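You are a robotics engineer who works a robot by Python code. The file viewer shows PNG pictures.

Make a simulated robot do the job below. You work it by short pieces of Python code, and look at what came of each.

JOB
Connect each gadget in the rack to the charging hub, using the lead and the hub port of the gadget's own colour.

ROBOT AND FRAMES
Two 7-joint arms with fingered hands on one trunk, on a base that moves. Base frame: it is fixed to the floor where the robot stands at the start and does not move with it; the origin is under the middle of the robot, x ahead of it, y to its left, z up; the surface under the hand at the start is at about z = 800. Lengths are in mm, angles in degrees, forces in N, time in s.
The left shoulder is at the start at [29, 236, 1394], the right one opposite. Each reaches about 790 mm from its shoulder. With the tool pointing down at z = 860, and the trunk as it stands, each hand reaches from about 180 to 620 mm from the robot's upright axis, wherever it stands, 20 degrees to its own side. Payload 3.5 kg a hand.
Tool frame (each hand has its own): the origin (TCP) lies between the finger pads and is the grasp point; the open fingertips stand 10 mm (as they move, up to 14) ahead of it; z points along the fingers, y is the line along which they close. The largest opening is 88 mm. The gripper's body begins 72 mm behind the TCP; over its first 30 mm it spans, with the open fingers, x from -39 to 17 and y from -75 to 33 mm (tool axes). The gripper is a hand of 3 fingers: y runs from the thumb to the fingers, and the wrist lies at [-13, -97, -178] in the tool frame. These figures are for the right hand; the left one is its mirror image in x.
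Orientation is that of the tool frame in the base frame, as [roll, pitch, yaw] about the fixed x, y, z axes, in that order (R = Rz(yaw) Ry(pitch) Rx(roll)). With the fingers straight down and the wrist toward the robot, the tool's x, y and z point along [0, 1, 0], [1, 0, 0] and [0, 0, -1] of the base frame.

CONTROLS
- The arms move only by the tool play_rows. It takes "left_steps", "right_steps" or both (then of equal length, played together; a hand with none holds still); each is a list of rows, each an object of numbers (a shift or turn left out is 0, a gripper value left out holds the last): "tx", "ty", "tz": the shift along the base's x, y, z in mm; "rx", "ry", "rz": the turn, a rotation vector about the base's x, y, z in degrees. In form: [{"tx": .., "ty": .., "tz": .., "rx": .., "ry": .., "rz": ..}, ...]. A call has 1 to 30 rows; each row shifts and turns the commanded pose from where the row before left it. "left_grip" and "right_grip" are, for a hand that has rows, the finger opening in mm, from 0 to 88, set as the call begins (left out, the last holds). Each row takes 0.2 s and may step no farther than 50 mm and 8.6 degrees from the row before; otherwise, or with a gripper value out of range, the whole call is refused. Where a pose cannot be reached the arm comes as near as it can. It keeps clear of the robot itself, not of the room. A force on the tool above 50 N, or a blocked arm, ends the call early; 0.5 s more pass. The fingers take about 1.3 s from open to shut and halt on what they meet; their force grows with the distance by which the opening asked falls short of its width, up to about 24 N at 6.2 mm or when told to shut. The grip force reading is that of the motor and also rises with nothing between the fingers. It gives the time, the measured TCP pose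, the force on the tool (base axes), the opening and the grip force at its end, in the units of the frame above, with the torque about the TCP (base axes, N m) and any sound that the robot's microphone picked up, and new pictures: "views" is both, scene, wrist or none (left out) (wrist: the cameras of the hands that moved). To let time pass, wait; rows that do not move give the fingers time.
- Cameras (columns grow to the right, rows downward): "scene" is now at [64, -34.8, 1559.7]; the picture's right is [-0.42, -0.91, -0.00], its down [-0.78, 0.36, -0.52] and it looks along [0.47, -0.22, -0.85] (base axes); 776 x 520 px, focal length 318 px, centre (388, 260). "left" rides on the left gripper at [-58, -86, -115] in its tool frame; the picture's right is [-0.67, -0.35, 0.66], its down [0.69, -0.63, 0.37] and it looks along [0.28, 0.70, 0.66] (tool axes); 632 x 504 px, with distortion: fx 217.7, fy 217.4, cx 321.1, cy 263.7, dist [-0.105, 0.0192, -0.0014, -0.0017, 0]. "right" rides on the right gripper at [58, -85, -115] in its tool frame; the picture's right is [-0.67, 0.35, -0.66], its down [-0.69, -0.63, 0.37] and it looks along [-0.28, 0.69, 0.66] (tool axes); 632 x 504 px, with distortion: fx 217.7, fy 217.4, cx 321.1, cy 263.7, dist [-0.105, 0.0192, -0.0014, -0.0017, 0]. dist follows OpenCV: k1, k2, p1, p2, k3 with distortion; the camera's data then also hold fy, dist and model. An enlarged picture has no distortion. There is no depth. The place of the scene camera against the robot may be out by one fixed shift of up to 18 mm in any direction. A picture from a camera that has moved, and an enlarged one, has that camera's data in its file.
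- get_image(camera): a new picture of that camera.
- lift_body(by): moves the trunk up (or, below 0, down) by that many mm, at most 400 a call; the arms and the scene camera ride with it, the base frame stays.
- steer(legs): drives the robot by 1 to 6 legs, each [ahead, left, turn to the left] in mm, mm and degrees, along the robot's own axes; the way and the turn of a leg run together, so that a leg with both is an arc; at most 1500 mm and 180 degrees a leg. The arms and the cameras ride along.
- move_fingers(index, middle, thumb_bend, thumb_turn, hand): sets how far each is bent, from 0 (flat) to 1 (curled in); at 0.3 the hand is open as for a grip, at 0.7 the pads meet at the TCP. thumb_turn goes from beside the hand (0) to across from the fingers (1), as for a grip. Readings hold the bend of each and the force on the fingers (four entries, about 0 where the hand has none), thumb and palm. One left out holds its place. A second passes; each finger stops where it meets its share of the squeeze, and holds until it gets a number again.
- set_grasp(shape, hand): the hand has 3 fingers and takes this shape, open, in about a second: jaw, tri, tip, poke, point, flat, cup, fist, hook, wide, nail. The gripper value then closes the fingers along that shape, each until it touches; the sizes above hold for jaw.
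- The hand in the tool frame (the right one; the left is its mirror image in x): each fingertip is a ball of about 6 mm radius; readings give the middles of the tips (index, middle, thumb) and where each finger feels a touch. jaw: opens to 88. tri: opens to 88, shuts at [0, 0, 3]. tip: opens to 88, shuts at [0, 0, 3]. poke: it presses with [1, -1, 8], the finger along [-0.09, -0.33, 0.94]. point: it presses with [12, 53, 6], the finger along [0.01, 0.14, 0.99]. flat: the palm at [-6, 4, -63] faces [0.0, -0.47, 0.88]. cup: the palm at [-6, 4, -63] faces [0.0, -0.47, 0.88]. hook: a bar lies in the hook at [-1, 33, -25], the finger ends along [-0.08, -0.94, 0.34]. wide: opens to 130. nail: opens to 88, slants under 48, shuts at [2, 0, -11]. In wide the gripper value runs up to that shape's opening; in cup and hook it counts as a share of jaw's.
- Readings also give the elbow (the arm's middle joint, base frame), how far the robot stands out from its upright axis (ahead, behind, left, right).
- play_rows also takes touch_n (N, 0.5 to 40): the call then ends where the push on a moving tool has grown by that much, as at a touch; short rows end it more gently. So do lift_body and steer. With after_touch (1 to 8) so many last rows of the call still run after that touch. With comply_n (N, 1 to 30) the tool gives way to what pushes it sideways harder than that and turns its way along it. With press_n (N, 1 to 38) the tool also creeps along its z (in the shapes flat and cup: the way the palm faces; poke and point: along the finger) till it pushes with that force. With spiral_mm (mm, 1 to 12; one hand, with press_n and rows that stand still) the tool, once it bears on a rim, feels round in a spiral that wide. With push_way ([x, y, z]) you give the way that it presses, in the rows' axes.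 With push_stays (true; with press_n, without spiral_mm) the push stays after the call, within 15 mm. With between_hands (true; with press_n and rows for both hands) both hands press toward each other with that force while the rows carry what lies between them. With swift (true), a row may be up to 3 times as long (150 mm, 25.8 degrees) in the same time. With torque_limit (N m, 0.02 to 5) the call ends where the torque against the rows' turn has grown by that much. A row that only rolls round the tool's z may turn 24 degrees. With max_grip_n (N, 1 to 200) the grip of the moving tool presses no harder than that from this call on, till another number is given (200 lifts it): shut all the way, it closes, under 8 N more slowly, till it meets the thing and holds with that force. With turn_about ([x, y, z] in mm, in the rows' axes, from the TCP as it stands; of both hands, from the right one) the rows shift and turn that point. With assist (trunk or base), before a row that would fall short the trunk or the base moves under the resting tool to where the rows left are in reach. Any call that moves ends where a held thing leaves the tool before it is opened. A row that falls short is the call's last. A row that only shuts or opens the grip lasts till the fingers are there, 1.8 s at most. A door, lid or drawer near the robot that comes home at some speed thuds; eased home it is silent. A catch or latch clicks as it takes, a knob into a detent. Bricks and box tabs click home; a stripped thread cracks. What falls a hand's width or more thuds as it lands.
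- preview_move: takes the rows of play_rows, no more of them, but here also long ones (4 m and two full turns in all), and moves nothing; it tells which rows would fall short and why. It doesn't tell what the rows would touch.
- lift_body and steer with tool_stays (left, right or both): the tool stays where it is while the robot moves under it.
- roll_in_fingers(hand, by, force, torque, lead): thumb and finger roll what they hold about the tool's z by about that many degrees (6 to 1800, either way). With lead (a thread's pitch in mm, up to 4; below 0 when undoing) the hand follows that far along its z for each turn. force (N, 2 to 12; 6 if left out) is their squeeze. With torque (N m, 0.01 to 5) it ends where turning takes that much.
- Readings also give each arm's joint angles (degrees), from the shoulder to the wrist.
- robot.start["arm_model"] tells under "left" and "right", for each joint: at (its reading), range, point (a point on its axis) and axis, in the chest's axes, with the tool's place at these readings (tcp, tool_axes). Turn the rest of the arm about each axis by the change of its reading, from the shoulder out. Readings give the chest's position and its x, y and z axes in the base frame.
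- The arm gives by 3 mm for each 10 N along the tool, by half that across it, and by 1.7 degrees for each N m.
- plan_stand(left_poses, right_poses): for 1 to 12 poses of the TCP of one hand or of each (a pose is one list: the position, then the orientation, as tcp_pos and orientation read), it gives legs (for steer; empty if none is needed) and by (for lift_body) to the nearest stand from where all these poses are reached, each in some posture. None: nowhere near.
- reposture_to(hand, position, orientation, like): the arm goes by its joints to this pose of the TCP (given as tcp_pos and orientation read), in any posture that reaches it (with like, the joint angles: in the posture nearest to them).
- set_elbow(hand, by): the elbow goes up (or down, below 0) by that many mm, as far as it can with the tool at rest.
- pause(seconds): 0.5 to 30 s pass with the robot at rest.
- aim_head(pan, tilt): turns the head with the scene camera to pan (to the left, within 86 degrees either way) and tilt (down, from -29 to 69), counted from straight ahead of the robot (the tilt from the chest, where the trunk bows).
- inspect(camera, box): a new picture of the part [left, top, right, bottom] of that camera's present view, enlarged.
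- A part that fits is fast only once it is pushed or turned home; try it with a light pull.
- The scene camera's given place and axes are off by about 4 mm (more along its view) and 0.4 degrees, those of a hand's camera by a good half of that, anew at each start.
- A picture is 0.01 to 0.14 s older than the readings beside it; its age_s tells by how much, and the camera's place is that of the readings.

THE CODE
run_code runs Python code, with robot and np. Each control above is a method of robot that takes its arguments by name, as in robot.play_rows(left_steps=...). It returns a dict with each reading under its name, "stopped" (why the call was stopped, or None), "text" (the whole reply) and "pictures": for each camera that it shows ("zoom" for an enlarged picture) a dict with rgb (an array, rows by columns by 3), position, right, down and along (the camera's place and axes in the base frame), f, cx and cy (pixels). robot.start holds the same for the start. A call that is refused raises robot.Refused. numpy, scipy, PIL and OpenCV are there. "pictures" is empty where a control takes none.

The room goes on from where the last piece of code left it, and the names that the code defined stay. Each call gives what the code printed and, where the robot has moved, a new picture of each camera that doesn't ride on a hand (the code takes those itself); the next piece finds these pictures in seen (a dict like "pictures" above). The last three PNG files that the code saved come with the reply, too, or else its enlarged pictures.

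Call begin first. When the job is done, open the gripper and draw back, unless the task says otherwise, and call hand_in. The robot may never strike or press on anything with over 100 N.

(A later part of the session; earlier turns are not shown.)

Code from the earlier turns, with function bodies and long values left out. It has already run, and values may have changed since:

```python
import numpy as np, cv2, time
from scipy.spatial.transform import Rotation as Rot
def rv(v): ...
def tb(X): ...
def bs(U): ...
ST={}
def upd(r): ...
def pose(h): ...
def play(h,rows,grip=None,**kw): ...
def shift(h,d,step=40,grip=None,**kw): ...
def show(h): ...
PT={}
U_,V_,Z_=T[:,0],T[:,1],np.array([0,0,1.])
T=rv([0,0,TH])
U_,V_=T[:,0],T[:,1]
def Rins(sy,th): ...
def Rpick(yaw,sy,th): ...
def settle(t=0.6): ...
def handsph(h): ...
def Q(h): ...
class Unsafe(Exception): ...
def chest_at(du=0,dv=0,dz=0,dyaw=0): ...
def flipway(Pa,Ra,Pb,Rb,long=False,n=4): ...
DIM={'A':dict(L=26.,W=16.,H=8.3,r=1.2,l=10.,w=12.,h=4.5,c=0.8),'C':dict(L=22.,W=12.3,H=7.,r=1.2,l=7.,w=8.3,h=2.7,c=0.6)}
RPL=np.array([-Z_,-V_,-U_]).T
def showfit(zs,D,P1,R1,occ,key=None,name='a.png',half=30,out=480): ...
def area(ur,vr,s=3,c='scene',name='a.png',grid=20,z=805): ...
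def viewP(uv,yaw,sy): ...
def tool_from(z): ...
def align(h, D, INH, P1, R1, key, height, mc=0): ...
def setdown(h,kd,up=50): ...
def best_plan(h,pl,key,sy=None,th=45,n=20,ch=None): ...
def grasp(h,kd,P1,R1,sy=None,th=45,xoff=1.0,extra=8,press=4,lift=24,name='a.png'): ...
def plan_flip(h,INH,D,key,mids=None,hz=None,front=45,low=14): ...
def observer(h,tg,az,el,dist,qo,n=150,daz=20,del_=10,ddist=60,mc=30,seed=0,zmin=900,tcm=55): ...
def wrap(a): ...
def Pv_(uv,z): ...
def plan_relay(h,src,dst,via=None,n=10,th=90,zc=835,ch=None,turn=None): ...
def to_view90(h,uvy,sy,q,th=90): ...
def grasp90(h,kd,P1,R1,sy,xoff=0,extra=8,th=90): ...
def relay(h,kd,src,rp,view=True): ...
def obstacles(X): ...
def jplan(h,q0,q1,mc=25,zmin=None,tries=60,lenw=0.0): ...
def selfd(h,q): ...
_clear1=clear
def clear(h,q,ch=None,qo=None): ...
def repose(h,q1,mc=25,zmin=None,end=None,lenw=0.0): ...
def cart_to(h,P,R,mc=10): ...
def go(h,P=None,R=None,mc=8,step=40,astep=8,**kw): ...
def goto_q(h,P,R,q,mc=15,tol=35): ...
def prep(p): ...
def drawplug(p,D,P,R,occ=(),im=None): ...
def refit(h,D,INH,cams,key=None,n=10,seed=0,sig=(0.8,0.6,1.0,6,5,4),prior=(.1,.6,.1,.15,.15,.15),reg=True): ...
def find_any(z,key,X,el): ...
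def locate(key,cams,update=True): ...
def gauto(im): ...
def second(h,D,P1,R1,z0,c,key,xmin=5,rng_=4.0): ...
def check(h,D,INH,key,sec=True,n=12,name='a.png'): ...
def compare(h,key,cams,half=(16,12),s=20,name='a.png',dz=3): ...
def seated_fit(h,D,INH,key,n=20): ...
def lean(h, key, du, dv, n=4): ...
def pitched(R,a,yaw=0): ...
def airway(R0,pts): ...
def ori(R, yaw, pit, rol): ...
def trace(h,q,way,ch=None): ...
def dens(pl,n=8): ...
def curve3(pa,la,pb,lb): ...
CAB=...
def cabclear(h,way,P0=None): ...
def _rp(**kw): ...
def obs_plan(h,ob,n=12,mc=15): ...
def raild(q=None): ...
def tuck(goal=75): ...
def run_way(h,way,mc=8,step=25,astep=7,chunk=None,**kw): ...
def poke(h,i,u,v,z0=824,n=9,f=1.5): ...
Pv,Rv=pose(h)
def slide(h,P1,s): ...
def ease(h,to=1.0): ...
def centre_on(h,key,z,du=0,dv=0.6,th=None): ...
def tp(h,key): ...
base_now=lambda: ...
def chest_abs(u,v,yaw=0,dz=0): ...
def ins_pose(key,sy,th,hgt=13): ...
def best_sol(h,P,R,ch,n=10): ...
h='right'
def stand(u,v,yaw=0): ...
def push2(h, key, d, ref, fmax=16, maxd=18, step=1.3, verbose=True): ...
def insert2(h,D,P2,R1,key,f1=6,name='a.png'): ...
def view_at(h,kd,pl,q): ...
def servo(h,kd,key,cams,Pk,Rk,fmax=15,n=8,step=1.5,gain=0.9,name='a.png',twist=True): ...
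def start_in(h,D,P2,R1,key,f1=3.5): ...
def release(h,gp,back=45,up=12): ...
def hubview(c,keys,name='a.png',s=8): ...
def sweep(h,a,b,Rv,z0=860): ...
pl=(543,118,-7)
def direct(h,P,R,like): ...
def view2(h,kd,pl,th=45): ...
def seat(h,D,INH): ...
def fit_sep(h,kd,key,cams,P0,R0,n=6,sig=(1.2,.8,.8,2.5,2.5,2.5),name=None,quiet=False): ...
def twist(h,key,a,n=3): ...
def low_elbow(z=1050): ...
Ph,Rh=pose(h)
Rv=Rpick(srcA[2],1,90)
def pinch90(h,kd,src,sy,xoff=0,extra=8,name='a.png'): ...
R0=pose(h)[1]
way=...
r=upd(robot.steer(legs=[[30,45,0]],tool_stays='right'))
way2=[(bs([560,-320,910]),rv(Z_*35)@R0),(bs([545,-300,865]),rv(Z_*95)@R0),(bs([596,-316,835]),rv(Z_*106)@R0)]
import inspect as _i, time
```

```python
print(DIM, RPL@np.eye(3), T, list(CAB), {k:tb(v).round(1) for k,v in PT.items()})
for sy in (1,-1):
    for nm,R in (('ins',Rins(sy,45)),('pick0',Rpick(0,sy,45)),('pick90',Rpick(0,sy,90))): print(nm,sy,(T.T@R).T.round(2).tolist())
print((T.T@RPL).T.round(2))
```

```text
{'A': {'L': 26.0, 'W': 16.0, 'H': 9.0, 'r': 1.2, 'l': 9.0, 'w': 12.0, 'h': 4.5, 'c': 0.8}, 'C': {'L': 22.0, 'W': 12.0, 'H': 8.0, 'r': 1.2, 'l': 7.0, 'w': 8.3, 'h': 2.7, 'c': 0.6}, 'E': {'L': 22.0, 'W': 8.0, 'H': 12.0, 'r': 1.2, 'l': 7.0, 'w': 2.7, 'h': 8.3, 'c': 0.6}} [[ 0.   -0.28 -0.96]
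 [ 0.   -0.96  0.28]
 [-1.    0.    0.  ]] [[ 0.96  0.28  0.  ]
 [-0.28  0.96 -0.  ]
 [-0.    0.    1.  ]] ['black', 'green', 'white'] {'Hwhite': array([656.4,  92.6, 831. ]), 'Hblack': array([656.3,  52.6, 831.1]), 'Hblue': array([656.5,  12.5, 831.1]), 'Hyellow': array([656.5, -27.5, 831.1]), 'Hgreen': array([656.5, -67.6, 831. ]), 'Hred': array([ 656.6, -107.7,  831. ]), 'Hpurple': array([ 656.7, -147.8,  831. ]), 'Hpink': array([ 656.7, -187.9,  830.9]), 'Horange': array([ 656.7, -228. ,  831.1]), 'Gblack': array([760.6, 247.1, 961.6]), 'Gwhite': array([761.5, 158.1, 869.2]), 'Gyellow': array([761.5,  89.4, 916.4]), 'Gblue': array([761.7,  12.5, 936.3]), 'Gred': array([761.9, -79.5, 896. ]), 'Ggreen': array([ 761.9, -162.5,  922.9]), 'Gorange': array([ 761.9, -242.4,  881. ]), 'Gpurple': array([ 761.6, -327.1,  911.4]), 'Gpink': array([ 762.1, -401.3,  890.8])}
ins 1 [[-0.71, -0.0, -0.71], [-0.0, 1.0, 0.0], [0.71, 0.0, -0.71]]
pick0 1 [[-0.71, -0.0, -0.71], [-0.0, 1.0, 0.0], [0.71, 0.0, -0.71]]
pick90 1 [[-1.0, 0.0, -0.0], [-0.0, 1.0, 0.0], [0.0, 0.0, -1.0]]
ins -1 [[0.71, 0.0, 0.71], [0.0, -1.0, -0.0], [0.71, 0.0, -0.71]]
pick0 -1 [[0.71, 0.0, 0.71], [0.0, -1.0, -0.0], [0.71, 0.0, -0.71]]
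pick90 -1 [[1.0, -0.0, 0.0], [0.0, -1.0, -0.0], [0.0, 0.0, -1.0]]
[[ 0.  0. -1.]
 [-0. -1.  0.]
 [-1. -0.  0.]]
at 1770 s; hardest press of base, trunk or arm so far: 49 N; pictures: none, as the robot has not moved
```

```python
print(ST['text'][:2500])
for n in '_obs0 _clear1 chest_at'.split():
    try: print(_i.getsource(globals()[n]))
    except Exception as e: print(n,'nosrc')
print(handsph('left'))
print({k:(round(float(v[0]))) for k,v in obstacles(np.array([[500,0,900.]])).items()})
print([ (j['range']) for j in (robot.start['arm_model']['left']['joints'] if 'joints' in robot.start['arm_model']['left'] else [])] or robot.start['arm_model']['left'])
```

```text
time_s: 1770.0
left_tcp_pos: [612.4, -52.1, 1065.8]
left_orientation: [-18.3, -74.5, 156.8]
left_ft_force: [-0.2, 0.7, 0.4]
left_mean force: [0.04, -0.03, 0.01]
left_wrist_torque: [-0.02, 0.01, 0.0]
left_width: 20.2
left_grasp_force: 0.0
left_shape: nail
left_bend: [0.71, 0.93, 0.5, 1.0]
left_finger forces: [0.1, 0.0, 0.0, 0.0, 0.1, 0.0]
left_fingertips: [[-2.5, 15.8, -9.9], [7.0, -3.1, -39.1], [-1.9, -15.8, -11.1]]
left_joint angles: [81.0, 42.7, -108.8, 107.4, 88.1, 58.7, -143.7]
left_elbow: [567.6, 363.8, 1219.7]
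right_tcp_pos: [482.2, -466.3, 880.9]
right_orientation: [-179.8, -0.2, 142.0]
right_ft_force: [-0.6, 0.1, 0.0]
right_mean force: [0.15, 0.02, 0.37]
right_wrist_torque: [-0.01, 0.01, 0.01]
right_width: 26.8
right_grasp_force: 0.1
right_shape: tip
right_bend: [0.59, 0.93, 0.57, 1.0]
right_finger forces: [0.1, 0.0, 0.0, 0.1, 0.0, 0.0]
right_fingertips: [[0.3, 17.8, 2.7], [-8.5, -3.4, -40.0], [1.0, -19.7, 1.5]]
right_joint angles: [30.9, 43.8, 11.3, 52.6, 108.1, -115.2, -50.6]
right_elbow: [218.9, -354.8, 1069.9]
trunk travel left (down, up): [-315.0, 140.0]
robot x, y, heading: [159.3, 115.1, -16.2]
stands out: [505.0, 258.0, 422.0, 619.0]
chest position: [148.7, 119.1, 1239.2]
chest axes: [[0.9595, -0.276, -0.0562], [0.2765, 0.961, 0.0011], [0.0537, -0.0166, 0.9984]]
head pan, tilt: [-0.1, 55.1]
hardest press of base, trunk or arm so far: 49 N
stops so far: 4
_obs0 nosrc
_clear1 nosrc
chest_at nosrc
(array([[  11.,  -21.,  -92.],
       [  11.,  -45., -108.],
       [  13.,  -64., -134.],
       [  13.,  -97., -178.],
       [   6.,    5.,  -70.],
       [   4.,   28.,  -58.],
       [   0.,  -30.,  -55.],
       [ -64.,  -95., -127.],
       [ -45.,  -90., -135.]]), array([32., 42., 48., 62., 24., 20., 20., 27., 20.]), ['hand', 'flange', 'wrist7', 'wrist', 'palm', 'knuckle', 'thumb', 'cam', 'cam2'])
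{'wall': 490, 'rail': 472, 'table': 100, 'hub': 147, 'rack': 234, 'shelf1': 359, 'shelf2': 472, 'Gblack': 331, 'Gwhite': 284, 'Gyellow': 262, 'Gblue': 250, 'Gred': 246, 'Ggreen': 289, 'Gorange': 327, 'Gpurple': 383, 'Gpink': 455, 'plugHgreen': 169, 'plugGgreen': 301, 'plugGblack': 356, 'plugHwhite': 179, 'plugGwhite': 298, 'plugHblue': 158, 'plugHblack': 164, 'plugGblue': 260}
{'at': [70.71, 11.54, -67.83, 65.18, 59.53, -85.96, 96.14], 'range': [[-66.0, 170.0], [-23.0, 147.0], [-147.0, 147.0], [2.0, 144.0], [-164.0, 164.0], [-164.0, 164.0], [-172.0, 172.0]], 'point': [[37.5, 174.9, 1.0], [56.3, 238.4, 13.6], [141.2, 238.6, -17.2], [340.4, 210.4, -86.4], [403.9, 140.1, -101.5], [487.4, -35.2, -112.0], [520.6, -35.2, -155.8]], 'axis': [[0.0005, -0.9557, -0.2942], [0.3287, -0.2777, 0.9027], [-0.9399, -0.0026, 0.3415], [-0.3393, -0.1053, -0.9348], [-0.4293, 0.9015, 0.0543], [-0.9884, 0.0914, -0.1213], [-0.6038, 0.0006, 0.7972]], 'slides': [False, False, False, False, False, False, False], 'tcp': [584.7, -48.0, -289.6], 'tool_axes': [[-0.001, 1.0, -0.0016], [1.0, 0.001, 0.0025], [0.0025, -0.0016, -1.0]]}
at 1770 s; hardest press of base, trunk or arm so far: 49 N; pictures: none, as the robot has not moved
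```

```python
t0=time.time()
for (u,v,yw) in [(120,-60,-30),(120,-60,-45),(120,-20,-45),(120,-100,-30),(120,-100,-45),(120,20,-55),(90,-60,-45),(135,-110,-20)]:
    ch=chest_abs(u,v,yw);print((u,v,yw))
    for key in ('Gpink','Gpurple','Hpink'):
        P,R=ins_pose(key,-1,45);print('   ',key,best_sol('left',P,R,ch,n=6))
    P=bs([582,-333,812]);print('    pickA',best_sol('left',P,Rpick(-38,1,45),ch,n=6))
print(time.time()-t0)
```

```text
(120, -60, -30)
    Gpink None
    Gpurple (26.811536207800557, 27, 'thumb-Gpurple', 36, array([ 54.,  13., -32.,  52.,  30., -43., -25.]))
    Hpink (23.338100080624166, 23, 'thumb-hub', 51, array([ 26.,  32., -43.,  93.,  16., -48.,  -2.]))
    pickA (np.float64(24.64143507889781), 30, 'knuckle-table', 16, array([  62.,   -7.,  -89.,   42.,   47., -104., -147.]))
(120, -60, -45)
    Gpink (9.97432874422293, 10, 'thumb-Gpurple', 47, array([ 52.,  24., -39.,  53.,  25., -42.,  -5.]))
    Gpurple (26.654873257509415, 27, 'thumb-Gpurple', 62, array([ 43.,  39., -40.,  77.,  31., -51.,   1.]))
    Hpink (23.276678114163495, 23, 'thumb-hub', 37, array([ 28.,  60., -62., 107.,   4., -55.,  44.]))
    pickA (30.188834728120696, 30, 'knuckle-table', 24, array([ 31.,   1., -40.,  65., 106., 115., -61.]))
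(120, -20, -45)
    Gpink (9.92093155214232, 10, 'thumb-Gpurple', 16, array([ 63.,  -7.,  49.,  33., -17., -31., -64.]))
    Gpurple (26.63998079092474, 27, 'thumb-Gpurple', 35, array([ 40.,  12.,  -4.,  67.,  20., -55., -32.]))
    Hpink (23.391009073165748, 23, 'thumb-hub', 35, array([  6.,  12.,  -7., 100.,  16., -54., -33.]))
    pickA (np.float64(26.531293722473016), 30, 'knuckle-table', 18, array([ 39.,  -5., -37.,  50., 109., 109., -54.]))
(120, -100, -30)
    Gpink (9.959950186284054, 10, 'thumb-Gpurple', 28, array([ 66.,   9., -51.,  30.,  35., -27., -19.]))
    Gpurple (26.649347670448982, 27, 'thumb-Gpurple', 43, array([ 49.,  20., -34.,  64.,  33., -47., -22.]))
    Hpink (23.30165316878371, 23, 'thumb-hub', 45, array([ 28.,  44., -53.,  99.,  12., -46.,  13.]))
    pickA (np.float64(23.360220702192212), 26, 'elbow-trunk', 16, array([ 33.,  -7., -45.,  59., 108., 104., -58.]))
(120, -100, -45)
    Gpink (9.810660485817028, 10, 'thumb-Gpurple', 32, array([ 39.,   9.,   0.,  65.,  17., -51., -38.]))
    Gpurple (26.733868366933095, 27, 'thumb-Gpurple', 29, array([  85.,   54., -118.,   86.,   14.,  -38.,   74.]))
    Hpink (23.374728250536386, 23, 'thumb-hub', 34, array([ 12.,  58., -44., 110.,   4., -50.,  30.]))
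    pickA (30.19059242451499, 30, 'knuckle-table', 32, array([  48.,   21.,  -78.,   78.,   53., -132., -127.]))
(120, 20, -55)
    Gpink (9.927375706773852, 10, 'thumb-Gpurple', 40, array([ 66.,  32., -77.,  42.,  35., -34.,  23.]))
    Gpurple (26.631352594769673, 27, 'thumb-Gpurple', 70, array([ 57.,  50., -68.,  72.,  31., -47.,  29.]))
    Hpink (23.449057024720723, 23, 'thumb-hub', 40, array([ 11.,  43., -31., 104.,   9., -59.,  20.]))
    pickA (30.27092093640408, 30, 'knuckle-table', 36, array([  60.,   13.,  -86.,   52.,   63., -116., -131.]))
(90, -60, -45)
    Gpink (9.97942573345983, 10, 'thumb-Gpurple', 7, array([  73.,   31.,  -95.,   42., -153.,   23., -165.]))
    Gpurple (26.88937089938046, 27, 'thumb-Gpurple', 44, array([ 38.,  21.,  -9.,  69.,  29., -53., -32.]))
    Hpink (23.28866831813663, 23, 'thumb-hub', 42, array([ 40.,  63., -75., 102.,   2., -51.,  55.]))
    pickA (30.27512438759163, 30, 'knuckle-table', 23, array([ 32.,   0., -34.,  63., 107., 108., -60.]))
(135, -110, -20)
    Gpink None
    Gpurple (26.809415555241983, 27, 'thumb-Gpurple', 43, array([ 78.,  20., -93.,  54.,  38., -25.,  19.]))
    Hpink (23.26405726936619, 23, 'thumb-hub', 51, array([ 36.,  37., -59.,  93.,  15., -43.,   7.]))
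    pickA (np.float64(22.6526636418766), 30, 'knuckle-table', 15, array([  66.,   -8., -102.,   51.,   55., -105., -142.]))
3.888657569885254
at 1770 s; hardest press of base, trunk or arm so far: 49 N; pictures: none, as the robot has not moved
```

```python
t0=time.time()
P=bs([582,-333,812])
for (u,v,yw) in [(120,155,0),(120,100,0),(120,40,0),(120,155,-15),(120,100,-15),(120,40,-15),(120,100,-30),(120,40,-30)]:
    ch=chest_abs(u,v,yw);print((u,v,yw))
    print('    R pickA',best_sol('right',P,Rpick(-38,-1,45),ch,n=10))
    Pi,R=ins_pose('Hpink',1,45);print('    R Hpink',best_sol('right',Pi,R,ch,n=6))
    print('    L pickA',best_sol('left',P,Rpick(-38,1,45),ch,n=6))
    Pi,R=ins_pose('Hpink',-1,45);print('    L Hpink',best_sol('left',Pi,R,ch,n=6))
print(time.time()-t0)
```

```text
(120, 155, 0)
    R pickA (30.551540780126857, 31, 'knuckle-table', 23, array([ 26.,  44., -42.,  75., 141., 117., -43.]))
    R Hpink (23.40154078952522, 23, 'thumb-hub', 54, array([  21.,   41.,  -12.,   68.,  110.,  -59., -112.]))
    L pickA None
    L Hpink None
(120, 100, 0)
    R pickA (30.20531547608732, 30, 'knuckle-table', 25, array([  23.,   32.,  -32.,   78.,   31., -125., -147.]))
    R Hpink (23.30046327996058, 23, 'thumb-hub', 40, array([  19.,   28.,   -1.,   75., -124.,   66.,   42.]))
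    L pickA None
    L Hpink None
(120, 40, 0)
    R pickA (30.213002000752567, 30, 'knuckle-table', 39, array([  66.,   41., -108.,   79.,   86., -113., -107.]))
    R Hpink (3.345961886630917, 3, 'elbow-rail', 58, array([ 56.,  58., -89.,  82.,  22.,   8., -11.]))
    L pickA None
    L Hpink None
(120, 155, -15)
    R pickA (30.399348694078526, 30, 'knuckle-table', 34, array([ 34.,  11., -14.,  55., 113.,  96., -57.]))
    R Hpink (23.364494558424695, 23, 'thumb-hub', 44, array([ 48.,  34., -47.,  46., -74.,  52.,  25.]))
    L pickA None
    L Hpink None
(120, 100, -15)
    R pickA (30.280558463898842, 30, 'knuckle-table', 23, array([ 32.,   0.,  -6.,  58.,  99.,  98., -60.]))
    R Hpink (23.39208126313404, 23, 'thumb-hub', 47, array([  67.,   39., -100.,   56.,    1.,   29.,    3.]))
    L pickA None
    L Hpink None
(120, 40, -15)
    R pickA (30.43813524377208, 30, 'knuckle-table', 39, array([  50.,   20.,  -69.,   59.,   52., -123., -133.]))
    R Hpink (23.27138925937315, 23, 'thumb-hub', 41, array([  37.,   18.,  -24.,   61.,   90.,  -56., -103.]))
    L pickA None
    L Hpink (23.27866163620363, 23, 'thumb-hub', 28, array([ 57.,   5., -68.,  53.,  17., -34.,   8.]))
(120, 100, -30)
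    R pickA None
    R Hpink None
    L pickA None
    L Hpink (23.367134099554676, 23, 'thumb-hub', 32, array([ 46.,   9., -48.,  59.,   9., -44.,   4.]))
(120, 40, -30)
    R pickA (np.float64(22.27500072005092), 30, 'knuckle-table', 15, array([  66.,   -8.,  -95.,   19.,   59.,  -93., -151.]))
    R Hpink (23.512565096739912, 24, 'thumb-hub', 18, array([  77.,    3., -129.,   25.,   22.,   44.,    0.]))
    L pickA None
    L Hpink (23.273932523704822, 23, 'thumb-hub', 52, array([ 56.,  29., -79.,  76.,  14., -48.,  37.]))
5.907740116119385
at 1770 s; hardest press of base, trunk or arm so far: 49 N; pictures: none, as the robot has not moved
```

```python
t0=time.time()
for (u,v,yw) in [(121,155,0),(121,200,0),(110,155,-10),(110,155,-15),(110,120,-15),(110,190,-10)]:
    ch=chest_abs(u,v,yw);print((u,v,yw))
    o=best_plan('right',(582,-333,-38),'Hpink',ch=ch,n=14)
print(time.time()-t0)
```

```text
(121, 155, 0)
False [  35.   57.  -56.   87.   61. -126. -132.] [  18.   33.    2.   73.  100.  -71. -106.] ((24.651650017882588, 'elbow-rail'), (19.620795593229246, 'cam-forearm'), 27)
False [  78.   56. -124.   87. -155.   95.    6.] [ 33.  62. -53.  74. -50.  33.  30.] ((26.19205460926412, 'knuckle-table'), (19.034483163305694, 'elbow-rail'), 9)
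(121, 200, 0)
False [  43.   64.  -71.   84.   62. -111. -135.] [  23.   53.  -26.   65.  130.  -53. -122.] ((26.19288175100064, 'knuckle-table'), (34.21350534251029, 'thumb-hub'), 34)
True [ 16.  32.  -6.  83. 120. 113. -70.] [ 52.  68. -89.  66.   1.  37.  -6.] ((26.196568425920077, 'knuckle-table'), (32.557484999403925, 'fore-rail'), 42)
(110, 155, -10)
False [  79.   42. -121.   73. -152.   93.   -3.] [ 42.  42. -44.  57. -76.  49.  32.] ((26.199430009921684, 'knuckle-table'), (12.14238760045582, 'elbow-rail'), 11)
False [  76.   43. -114.   73. -159.   97.   -8.] [ 39.  39. -34.  57. -87.  54.  33.] ((26.19936981003582, 'knuckle-table'), (15.057764107529152, 'elbow-rail'), 5)
(110, 155, -15)
True [ 41.  27. -40.  65. 132. 116. -58.] [  77.   36. -128.   48.   32.   46.  -17.] ((26.21662405592724, 'knuckle-table'), (16.154690400707338, 'elbow-rail'), 16)
True [ 47.  33. -55.  66. 145. 116. -50.] [  80.   34. -138.   48.   43.   50.  -22.] ((26.20916574416674, 'knuckle-table'), (31.71725479113134, 'fore-rail'), 7)
(110, 120, -15)
False [  43.   27.  -46.   67.   37. -123. -152.] [  44.   -4.   40.   54.   61.  -95. -117.] ((26.223251330655785, 'knuckle-table'), (20.566821465235606, 'cam-forearm'), 11)
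False [  47.   30.  -55.   68.   45. -123. -147.] [  40.    3.   24.   54.   72.  -88. -113.] ((26.220020341703844, 'knuckle-table'), (15.37583261971129, 'cam-forearm'), 15)
(110, 190, -10)
False [  68.   48. -102.   70.   71.  -98. -136.] [  46.   45.  -53.   50.  146.  -51. -132.] ((26.204538526992224, 'knuckle-table'), (34.22774057327292, 'thumb-hub'), 18)
True [ 30.  19.  -8.  69. 115. 105. -70.] [  67.   49. -108.   50.    8.   45.   -8.] ((26.21393034536004, 'knuckle-table'), (30.97272000453627, 'fore-rail'), 35)
26.642518997192383
at 1770 s; hardest press of base, trunk or arm so far: 49 N; pictures: none, as the robot has not moved
```

```python
h='right';kd='A';key='Hpink';D=DIM[kd]
shift(h,[0,0,35],step=15)
stand(118,205,0);print(base_now());show(h);show('left')
pl=(582,-333,-38)
Pv=viewP(pl[:2],pl[2],-1);Rv=Rpick(pl[2],-1,45)
Ph,Rh=pose(h)
way=flipway(Ph,Rh,Pv+[0,0,50],Rv,False,6)+[(Pv,Rv)]
trace(h,Q(h),way)
```

```text
Traceback (most recent call last):
  File "code297", line 3, in <module>
    stand(118,205,0);print(base_now());show(h);show('left')
    ~~~~~^^^^^^^^^^^
  File "code223", line 2, in stand
    b=base_now();hd=np.degrees(np.arctan2(*tb(chest()[1][:,0])[[1,0]]));drive(u-b[0],v-b[1],yaw-hd)
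                                                                        ~~~~~^^^^^^^^^^^^^^^^^^^^^^
Unsafe: right(-20.514878647165176, 'cam-forearm')
at 1771 s; hardest press of base, trunk or arm so far: 49 N; pictures: scene
```

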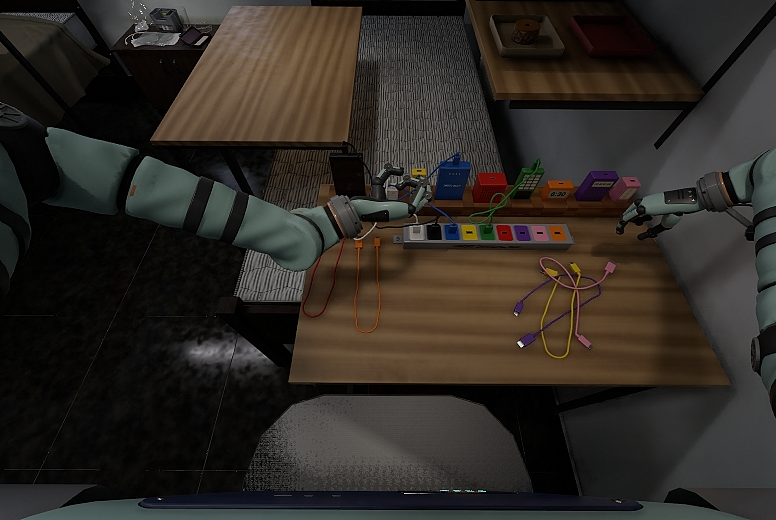

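```python
show(h)
pl=(582,-333,-38)
Pv=viewP(pl[:2],pl[2],-1);Rv=Rpick(pl[2],-1,45)
Ph,Rh=pose(h);print(np.degrees(Rot.from_matrix(Rv@Rh.T).magnitude()),tb(Rot.from_matrix(Rv@Rh.T).as_rotvec(degrees=True)))
for lg in (False,True):
    way=flipway(Ph,Rh,Pv+[0,0,70],Rv,lg,8)+[(Pv,Rv)]
    trace(h,Q(h),way);print()
```

```text
right tb [ 593.02 -313.96  917.8 ] z [-0.01 -0.   -1.  ] y [ 0.37  0.93 -0.01] F [0.4, 0.4, -0.7] w 26.8 ff [0.0, 0.0, 0.1, 0.0, 0.1, 0.0] q [  30.   46.   11.   58.  113. -119.  -43.] elb [ 306. -290. 1076.]
165.00688993167083 [-54.75  32.01 152.33]
[ 587. -316.  917.] True (-19, 'cam-forearm') 31 [  39.   47.    3.   50.  115. -133.  -51.]
[ 581. -317.  915.] True (-7, 'cam-forearm') 19 [  43.   46.   -5.   48.  116. -145.  -56.]
[ 575. -319.  914.] True (4, 'cam-forearm') 8 [  44.   45.  -13.   52.  119. -156.  -60.]
[ 569. -321.  913.] True (12, 'cam-forearm') 3 [  43.   47.  -24.   60.  122. -161.  -64.]
[ 563. -322.  912.] True (18, 'cam-forearm') 3 [  41.   51.  -34.   71.  118. -161.  -73.]
[ 558. -324.  910.] True (25, 'cam-forearm') 3 [  38.   53.  -39.   82.  109. -161.  -84.]
[ 552. -326.  909.] True (33, 'cam-forearm') 3 [  30.   53.  -37.   93.   90. -159. -102.]
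[ 546. -327.  908.] True (23, 'elbow-rail') 9 [  25.   59.  -42.  102.   67. -142. -126.]
[ 546. -327.  838.] True (28, 'elbow-rail') 30 [  26.   54.  -50.   91.   54. -127. -131.]

[ 587. -316.  917.] True (-20, 'cam-forearm') 51 [  19.   43.   20.   70.  107. -101.  -35.]
[ 581. -317.  915.] True (-4, 'cam-forearm') 58 [  9.  35.  28.  84.  96. -83. -24.]
[ 575. -319.  914.] True (16, 'cam-forearm') 47 [  3.  24.  33.  96.  78. -68.  -9.]
[ 569. -321.  913.] True (32, 'cam-forearm') 33 [  2.  10.  38. 105.  53. -58.   8.]
[ 563. -322.  912.] True (18, 'elbow-trunk') 15 [  9.  -8.  46. 111.  27. -52.  21.]
[ 558. -324.  910.] True (-36, 'elbow-trunk') 3 [ 17. -20.  52. 112.  -6. -44.  48.]
[ 552. -326.  909.] True (-37, 'elbow-trunk') 3 [ 19. -20.  45. 109. -37. -56.  96.]
[ 546. -327.  908.] True (-29, 'elbow-trunk') 3 [ 28. -20.  48. 102. -48. -74. 127.]
[ 546. -327.  838.] True (-12, 'elbow-trunk') 4 [ 24. -18.  48.  91. -53. -67. 137.]
at 1771 s; hardest press of base, trunk or arm so far: 49 N; pictures: none, as the robot has not moved
```

```python
Ph,Rh=pose(h)
Pm=bs([560,-230,935]);Rm_=Rins(1,45)
w1=flipway(Ph,Rh,Pm,Rm_,False,3)
q=trace(h,Q(h),w1);print()
ch=chest_abs(118,205,0)
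Pm2=Pm+V_*50
way=flipway(Pm2,Rm_,Pv+[0,0,70],Rv,False,8)+[(Pv,Rv)]
trace(h,q,way,ch);print(cabclear(h,w1))
```

```text
[ 582. -286.  924.] True (-16, 'cam-forearm') 49 [  19.   42.   17.   78.  110. -112.  -53.]
[ 571. -258.  929.] True (-5, 'cam-forearm') 52 [  11.   35.   23.   92.  107. -107.  -66.]
[ 560. -230.  935.] True (7, 'cam-forearm') 43 [   6.   26.   28.  101.  106. -104.  -83.]

[ 558. -198.  932.] True (14, 'cam-forearm') 46 [  10.   36.   21.   96.  109. -114.  -86.]
[ 556. -217.  928.] True (17, 'cam-forearm') 40 [  14.   43.   13.   92.  111. -124.  -89.]
[ 555. -235.  925.] True (22, 'cam-forearm') 32 [  18.   47.    5.   90.  111. -132.  -93.]
[ 553. -254.  922.] True (28, 'cam-forearm') 24 [  22.   50.   -3.   90.  107. -140.  -98.]
[ 551. -272.  918.] True (87, 'elbow-rail') 17 [  23.   50.   -8.   91.  100. -147. -105.]
[ 549. -291.  915.] True (91, 'elbow-rail') 15 [  22.   49.  -12.   93.   86. -149. -117.]
[ 547. -309.  911.] True (89, 'elbow-rail') 18 [  19.   52.  -19.   95.   69. -141. -133.]
[ 546. -327.  908.] True (70, 'elbow-rail') 27 [  18.   58.  -31.   97.   53. -130. -145.]
[ 546. -327.  838.] True (56, 'knuckle-table') 26 [  20.   54.  -39.   86.   43. -116. -146.]
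[(170, 'green', 'knuckle'), (175, 'green', 'knuckle'), (179, 'green', 'knuckle')]
at 1771 s; hardest press of base, trunk or arm so far: 49 N; pictures: none, as the robot has not moved
```

```python
run_way(h,w1,mc=-22,step=25,astep=6);show(h)
stand(118,205,0);print(base_now());show(h)
Ph,Rh=pose(h)
way=flipway(Ph,Rh,Pv+[0,0,70],Rv,False,8)
trace(h,Q(h),way)
```

```text
tuck 66 [ 324. -259. 1060.]
right tb [ 561.57 -229.16  934.2 ] z [ 0.71  0.01 -0.71] y [-0.01  1.    0.  ] F [-0.3, 0.9, -0.2] w 26.8 ff [0.0, 0.0, 0.0, 0.0, 0.0, 0.0] q [  14.   13.   41.  102.  105. -126.  -77.] elb [ 233. -167.  956.]
Traceback (most recent call last):
  File "code300", line 2, in <module>
    stand(118,205,0);print(base_now());show(h)
    ~~~~~^^^^^^^^^^^
  File "code223", line 2, in stand
    b=base_now();hd=np.degrees(np.arctan2(*tb(chest()[1][:,0])[[1,0]]));drive(u-b[0],v-b[1],yaw-hd)
                                                                        ~~~~~^^^^^^^^^^^^^^^^^^^^^^
Unsafe: right(10.818773547612778, 'cam-forearm')
at 1776 s; hardest press of base, trunk or arm so far: 49 N; pictures: scene
```

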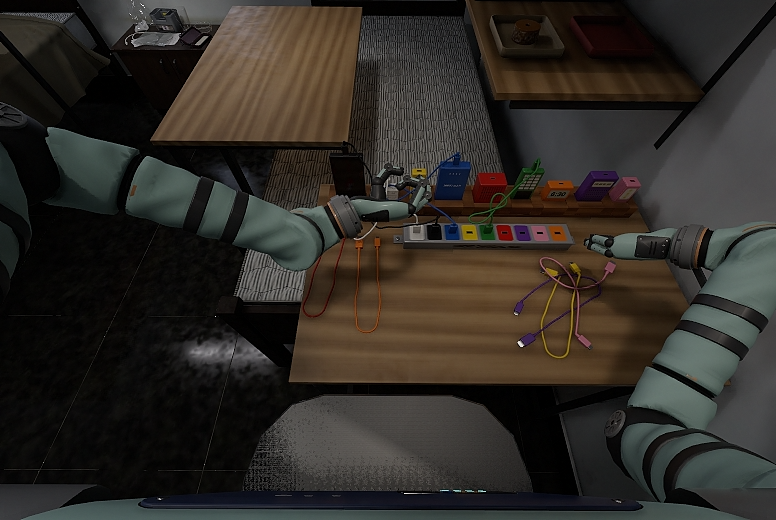

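```python
def heading(): return ST['robot x, y, heading'][2]-np.degrees(np.arctan2(U_[1],U_[0]))
def bxy(): return tb(np.r_[ST['robot x, y, heading'][:2],0])[:2]
def drv(u,v,yaw=0,stays=None,mc=15):
    b=bxy();hd=heading();dy=yaw-hd
    for s in np.linspace(0.2,1,5):
        ch=chest_at(s*(u-b[0]),s*(v-b[1]),0,s*dy)
        for hh in ('left','right'):
            if stays in (hh,'both'): continue
            c=_clear1(hh,Q(hh),ch)
            if c[0]<mc and 'trunk' not in c[1]: raise Unsafe(hh+str(c))
    d=np.array([u-b[0],v-b[1]]);a=np.radians(hd+dy/2);k=1 if abs(dy)<1 else np.radians(dy/2)/np.sin(np.radians(dy/2))
    leg=[float(k*(d@[np.cos(a),np.sin(a)])),float(k*(d@[-np.sin(a),np.cos(a)])),float(dy)]
    r=upd(robot.steer(legs=[leg],**({'tool_stays':stays} if stays else {})));print('steer',np.round(leg),r['stopped'],'now',bxy().round(),round(heading(),1));return r
print(bxy(),heading(),base_now())
drv(118,205,0);show(h)
Ph,Rh=pose(h)
way=flipway(Ph,Rh,Pv+[0,0,70],Rv,False,8)
trace(h,Q(h),way)
```

```text
[121.13 154.76] -0.09999999999999787 [121.15 155.88]
steer [-3. 50.  0.] None now [116. 211.] -0.2
right tb [ 561.02 -176.75  935.4 ] z [ 0.71  0.   -0.71] y [-0.01  1.   -0.  ] F [1.1, 0.5, -0.6] w 26.8 ff [0.0, 0.0, 0.0, 0.0, 0.0, 0.0] q [  14.   13.   41.  102.  105. -126.  -77.] elb [ 227. -118.  959.]
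[ 559. -196.  932.] True (13, 'cam-forearm') 29 [  16.   23.   33.   96.  109. -135.  -80.]
[ 557. -214.  929.] True (18, 'cam-forearm') 20 [  18.   31.   25.   92.  112. -144.  -82.]
[ 555. -233.  925.] True (24, 'cam-forearm') 12 [  20.   36.   16.   90.  112. -152.  -86.]
[ 553. -252.  922.] True (31, 'cam-forearm') 4 [  22.   39.    9.   90.  109. -160.  -91.]
[ 551. -271.  918.] True (38, 'cam-forearm') 3 [  22.   41.    2.   91.   99. -161. -102.]
[ 550. -290.  915.] True (129, 'knuckle-table') 3 [  20.   39.   -1.   93.   78. -156. -122.]
[ 548. -309.  911.] True (110, 'elbow-rail') 15 [  17.   47.  -13.   95.   63. -142. -138.]
[ 546. -327.  908.] True (81, 'elbow-rail') 23 [  16.   55.  -26.   97.   49. -129. -149.]
at 1778 s; hardest press of base, trunk or arm so far: 49 N; pictures: scene
```

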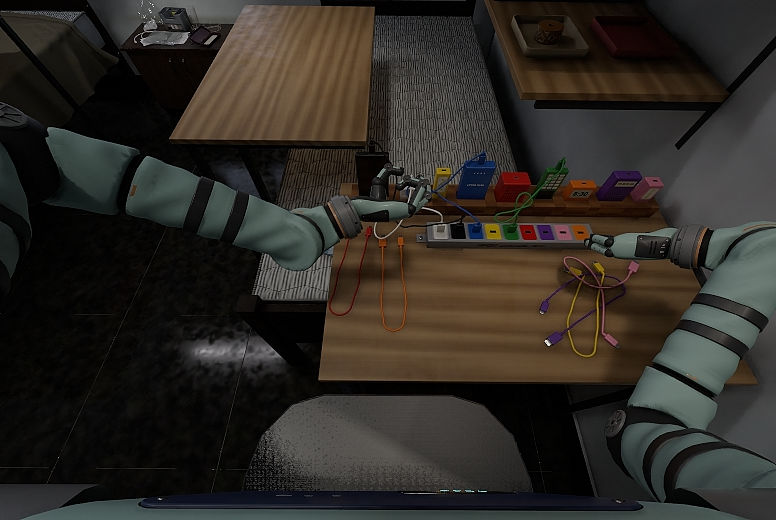

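```python
r=upd(robot.set_elbow(hand='right',by=110));print(r['stopped']);show(h);print(raild())
Ph,Rh=pose(h)
way=flipway(Ph,Rh,Pv+[0,0,70],Rv,False,8)
trace(h,Q(h),way)
```

```text
None
right tb [ 559.68 -180.05  933.4 ] z [ 0.71 -0.   -0.71] y [-0.  1. -0.] F [-0.4, -0.1, -0.4] w 26.8 ff [0.1, 0.1, 0.0, 0.0, 0.0, 0.0] q [ -2.  55.   4. 101. 114. -64. -95.] elb [ 152. -282. 1068.]
64.51163141917445
[ 558. -198.  930.] True (27, 'cam-forearm') 46 [  5.  62.  -3.  95. 117. -77. -99.]
[ 556. -217.  927.] True (48, 'elbow-rail') 46 [  14.   66.  -11.   92.  118.  -89. -102.]
[ 554. -235.  924.] True (53, 'elbow-rail') 47 [  21.   68.  -19.   90.  115. -101. -104.]
[ 553. -254.  921.] True (60, 'elbow-rail') 51 [  27.   68.  -27.   90.  110. -111. -108.]
[ 551. -272.  918.] True (62, 'elbow-rail') 45 [  31.   68.  -33.   91.  103. -119. -111.]
[ 549. -291.  914.] True (63, 'elbow-rail') 39 [  32.   67.  -39.   93.   93. -125. -117.]
[ 547. -309.  911.] True (62, 'elbow-rail') 37 [  31.   67.  -44.   96.   79. -127. -125.]
[ 546. -327.  908.] True (61, 'elbow-rail') 38 [  29.   68.  -50.   98.   63. -124. -134.]
at 1779 s; hardest press of base, trunk or arm so far: 49 N; pictures: scene
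```

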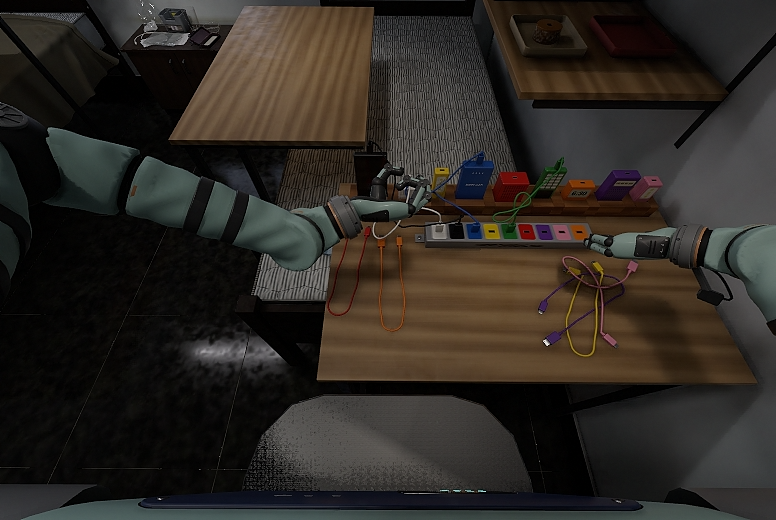

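```python
run_way(h,way,mc=10,step=25,astep=7,chunk=3);show(h);print(raild())
P1,R1,rl=view2(h,kd,pl);print(rl);show(h)
```

```text
right tb [ 543.77 -323.6   906.2 ] z [ 0.55 -0.43 -0.71] y [-0.61 -0.79  0.  ] F [0.8, -0.1, 0.4] w 26.8 ff [0.0, 0.1, 0.0, 0.0, 0.0, 0.0] q [  30.   69.  -52.   99.   65. -126. -133.] elb [ 269. -293. 1139.]
76.41123818414519
found A [ 578.39 -332.22] -40.2 [0.93 0.93 0.93]
fit6 [ 578.52 -332.12  805.93] [  0.8   2.1 -40.9] [0.96 0.96 0.96]
0.8022671329534788
right tb [ 543.2 -327.4  839.6] z [ 0.55 -0.44 -0.71] y [-0.62 -0.78  0.  ] F [-0.6, -0.2, -0.7] w 26.8 ff [0.0, 0.1, 0.0, 0.1, 0.0, 0.1] q [  29.   62.  -57.   88.   54. -114. -135.] elb [ 274. -274. 1105.]
at 1789 s; hardest press of base, trunk or arm so far: 49 N; pictures: scene, b.png
```

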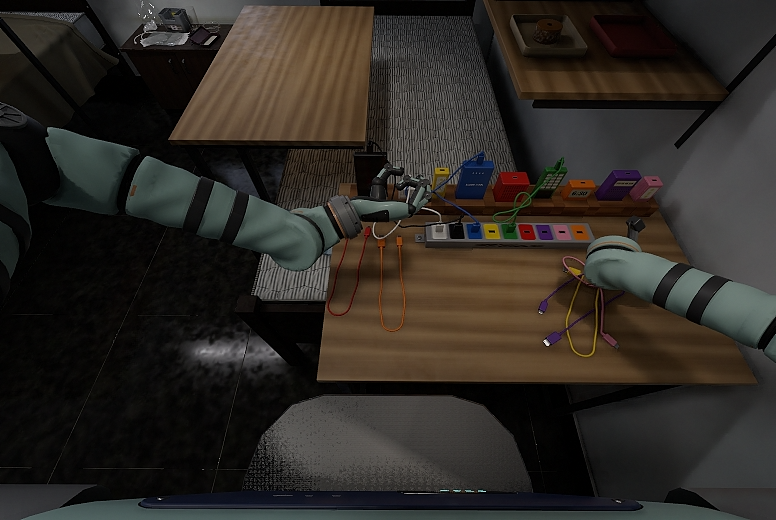

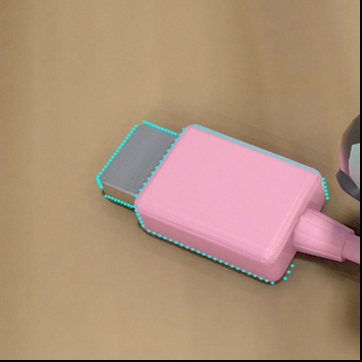

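```python
shift(h,[0,0,15],step=8)
upd(robot.set_grasp(shape='nail',hand=h));play(h,[{}]*4,grip=25)
INH=grasp(h,kd,P1,R1,th=45,xoff=-1.0);show(h)
```

```text
STOP stopped in row 9 (right hand): the force on the tool changed by as much as was asked; the commanded pose now lies on the row's line, as far along as the tool got
tips [ 566.14 -346.04  806.32  589.08 -315.93  807.44] F [-0.5  -0.05  2.4 ] [0.8, 2.0, 0.0, 0.1, 1.6, 0.0]
 touches [[564.8, -347.2, 800.2], [565.0, -322.2, 804.1], [592.3, -317.1, 799.8]]
closed [ 573.26 -339.06  807.55  588.72 -319.52  807.49] 13.8 [8.0, 0.1, 0.1, 0.1, 5.5, 0.1]
fit [0.98 0.81 0.75] [0.98] moved [ 3.07 -0.67  1.48] [  2.3 -10.3  -3.3] tips [[-3.1, -11.6, -0.4], [-4.2, 12.9, 0.1]] reg []
 w 12.7 8.9
right tb [ 583.62 -335.83  819.5 ] z [ 0.54 -0.45 -0.71] y [-0.65 -0.76 -0.01] F [0.3, 0.8, 0.1] w 12.7 ff [8.9, 0.1, 0.1, 0.1, 9.0, 0.0] q [  35.   54.  -59.   72.   51. -107. -142.] elb [ 307. -244. 1090.]
at 1808 s; hardest press of base, trunk or arm so far: 49 N; pictures: scene, a.png
```

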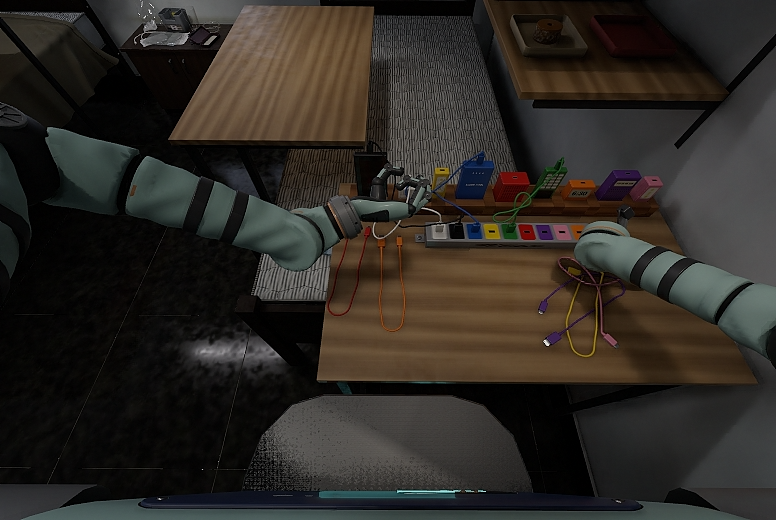

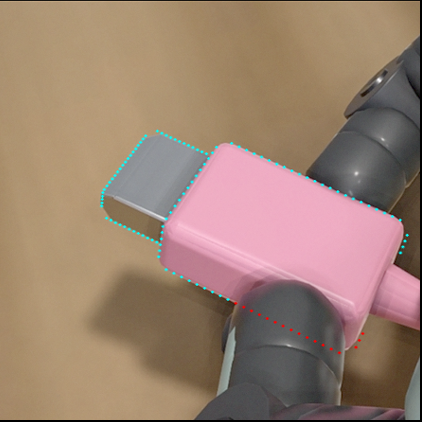

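```python
fp=plan_flip(h,INH,D,key,mids=[[570,-230,900],[560,-200,900],[585,-250,900]],hz=865)
trace(h,Q(h),fp[0][2]);print(cabclear(h,fp[0][2]))
show('left')
```

```text
22.804657030223808 False (array([  19.,   41.,   -5.,   62.,  119.,  -61., -133.]), (22.804657030223808, 'thumb-hub'), 31)
21.804655083672692 False (array([  19.,   40.,   -4.,   62.,  118.,  -62., -132.]), (22.804655083672692, 'thumb-hub'), 31)
20.804656828726017 False (array([  19.,   41.,   -6.,   62.,  120.,  -60., -133.]), (22.804656828726017, 'thumb-hub'), 31)
[ 584. -336.  865.] True (62, 'knuckle-table') 31 [  35.   59.  -55.   80.   57. -114. -141.]
[ 580. -309.  874.] True (69, 'elbow-rail') 34 [  33.   62.  -40.   80.   82. -111. -131.]
[ 577. -283.  882.] True (61, 'fore-rail') 43 [  26.   65.  -26.   79.  102.  -99. -126.]
[ 573. -256.  891.] True (41, 'fore-rail') 47 [  12.   63.  -10.   81.  117.  -81. -124.]
[ 570. -230.  900.] True (35, 'fore-rail') 39 [  -2.   52.    4.   86.  125.  -61. -125.]
[ 622. -187.  866.] True (62, 'cam-table') 43 [   8.   46.   -3.   78.  118.  -57. -126.]
[ 667. -187.  866.] True (47, 'thumb-hub') 44 [  18.   43.   -6.   67.  118.  -60. -128.]
[(97, 'green', 'wrist'), (112, 'green', 'wrist'), (157, 'green', 'wrist'), (189, 'green', 'knuckle'), (169, 'green', 'knuckle'), (100, 'green', 'knuckle'), (70, 'green', 'knuckle')]
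left tb [ 598.49  171.6  1065.6 ] z [ 0.87 -0.43  0.25] y [-0.42 -0.9  -0.09] F [0.1, -0.1, 0.0] w 20.2 ff [0.1, 0.0, 0.1, 0.0, 0.0, 0.0] q [  81.   43. -109.  107.   88.   59. -144.] elb [ 442.  561. 1219.]
at 1808 s; hardest press of base, trunk or arm so far: 49 N; pictures: none, as the robot has not moved
```

```python
fp=plan_flip(h,INH,D,key,mids=[[590,-195,900]],hz=865)
trace(h,Q(h),fp[0][2])
run_way(h,fp[0][2][:-1],step=18,astep=6,chunk=4);settle(.6);show(h);print(raild())
INH,P1,R1,zs,occ=refit(h,D,INH,[h],key,n=14,reg=False);showfit(zs,D,P1,R1,occ,name='a.png')
ob=observer('left',PT[key]+[0,0,12],112,15,190,Q(h),n=250);op=obs_plan('left',ob)
```

```text
22.8046505279881 False (array([  19.,   39.,   -2.,   62.,  117.,  -63., -132.]), (22.8046505279881, 'thumb-hub'), 31)
[ 584. -336.  865.] True (62, 'knuckle-table') 31 [  35.   59.  -55.   80.   57. -114. -141.]
[ 585. -301.  874.] True (72, 'elbow-rail') 34 [  34.   60.  -40.   80.   82. -113. -130.]
[ 587. -265.  882.] True (64, 'elbow-rail') 44 [  28.   63.  -27.   79.  101. -100. -123.]
[ 588. -230.  891.] True (51, 'fore-rail') 50 [  15.   61.  -11.   83.  113.  -81. -120.]
[ 590. -195.  900.] True (54, 'fore-rail') 47 [   1.   49.    3.   89.  117.  -59. -119.]
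[ 622. -187.  866.] True (62, 'cam-table') 47 [   8.   44.   -1.   78.  116.  -60. -125.]
[ 667. -187.  866.] True (47, 'thumb-hub') 45 [  18.   42.   -3.   67.  116.  -62. -127.]
right tb [ 621.69 -184.64  865.9 ] z [ 0.82 -0.01 -0.57] y [-0.03  1.   -0.05] F [0.4, 0.5, -0.4] w 12.5 ff [8.9, 0.0, 0.0, 0.1, 8.8, 0.0] q [   8.   44.   -1.   79.  115.  -60. -124.] elb [ 206. -239. 1024.]
112.82351924960525
fit [0.99 0.99 0.99] [0.99] moved [ 0.49 -0.22  0.04] [-4.  -4.4  0.4] tips [[-3.7, -11.3, -0.9], [-5.2, 12.8, 1.2]] reg []
  tip-port [-47.67   0.8   13.07] ang [-4.3 -4.6  0.6]
at 1819 s; hardest press of base, trunk or arm so far: 49 N; pictures: scene, a.png
```

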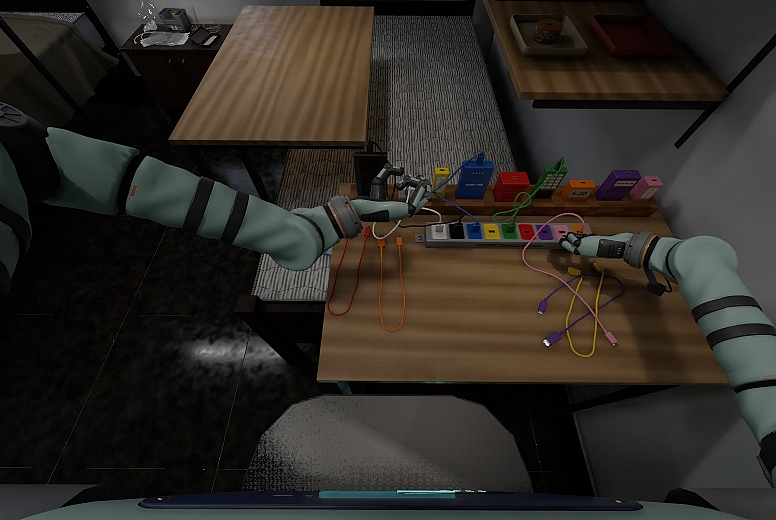

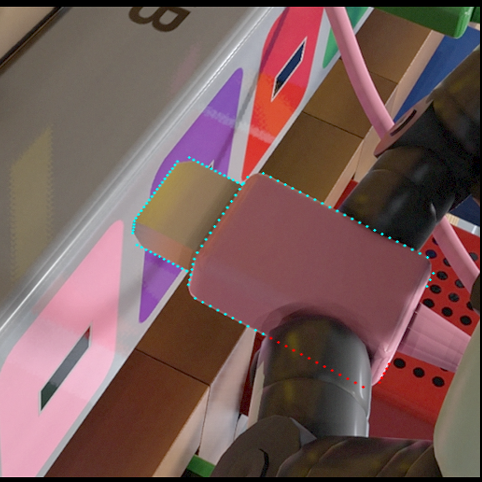

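```python
drv(118,150,0,stays='right');show(h);print(raild())
ob=observer('left',PT[key]+[0,0,12],116,17,200,Q(h),n=350,ddist=70);op=obs_plan('left',ob)
```

```text
steer [  2. -61.   0.] None now [115. 147.] 0.4
right tb [ 621.37 -186.08  864.9 ] z [ 0.83 -0.01 -0.57] y [-0.03  1.   -0.06] F [0.2, 0.2, -1.3] w 12.5 ff [9.0, 0.1, 0.0, 0.0, 8.8, 0.1] q [   6.   42.   -6.   89.  104.  -52. -116.] elb [ 198. -290. 1014.]
84.91438301715618
obs [ 534. -103.  932.] [  72.   -2. -113.   64.   91.   49. -159.] ((53.603448956507464, 'cam-table'), 119, 9, 269)
obs [ 581. -124.  973.] [  78.   -4. -111.   56.   84.   50. -119.] ((51.33161425163965, 'knuckle-other hand'), 118, 15, 233)
way [ 581. -124.  973.] [  78.   -4. -111.   56.   85.   50. -119.] ((51.30345683774901, 'knuckle-other hand'), np.float64(18.962853216144282), (51, 'black', 'cam'), (118, 15, 233))
way [ 534. -103.  932.] [  72.   -2. -113.   64.   90.   49. -159.] ((53.60231156608654, 'cam-table'), np.float64(11.714993317363337), (60, 'black', 'cam'), (119, 9, 269))
at 1821 s; hardest press of base, trunk or arm so far: 49 N; pictures: scene
```

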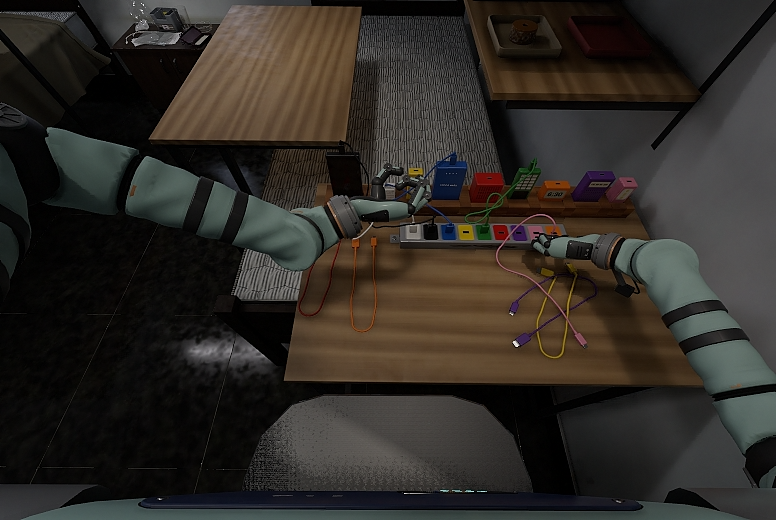

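```python
INH,P1,R1,zs,occ=refit(h,D,INH,[h],key,n=8,reg=False)
align(h,D,INH,P1,R1,key,12)
run_way('left',op[0][1],mc=10,step=40,astep=8);settle(.6)
INH,P1,R1,zs,occ=refit(h,D,INH,[h],key,n=10)
align(h,D,INH,P1,R1,key,6)
INH,P1,R1,P2=check(h,D,INH,key)
```

```text
fit [0.99 0.99 0.98] [0.99] moved [-0.05  0.16  0.39] [ 1.2 -0.3  0.1] tips [[-3.6, -11.5, -1.1], [-5.1, 12.6, 0.6]] reg []
  tip-port [-47.69  -1.53  13.51] ang [-3.2 -4.9  0.9]
fit [0.96 0.96 0.95] [0.95] moved [-0.1  -0.75 -0.89] [-0.  -0.6  2.8] tips [[-2.9, -11.4, -1.0], [-4.5, 12.2, 1.3]] reg [None]
  tip-port [-0.36 -0.2  12.19] ang [ 0.1 -0.6  2.8]
fit [0.96 0.96 0.95] [0.95] moved [ 0.14 -0.1   0.03] [ 1.2 -0.3 -0.5] tips [[-2.9, -11.4, -0.8], [-4.8, 12.3, 1.1]] reg [None]
  tip-port [0.2  1.86 4.78] ang [ 1.4 -0.4 -0.8]
second view: score 0.88 slide -1.00 across 0.30 reg [-0.61 -0.51  0.44] tip-port [-0.61  1.31  4.95]
at 1830 s; hardest press of base, trunk or arm so far: 49 N; pictures: scene, a.png
```

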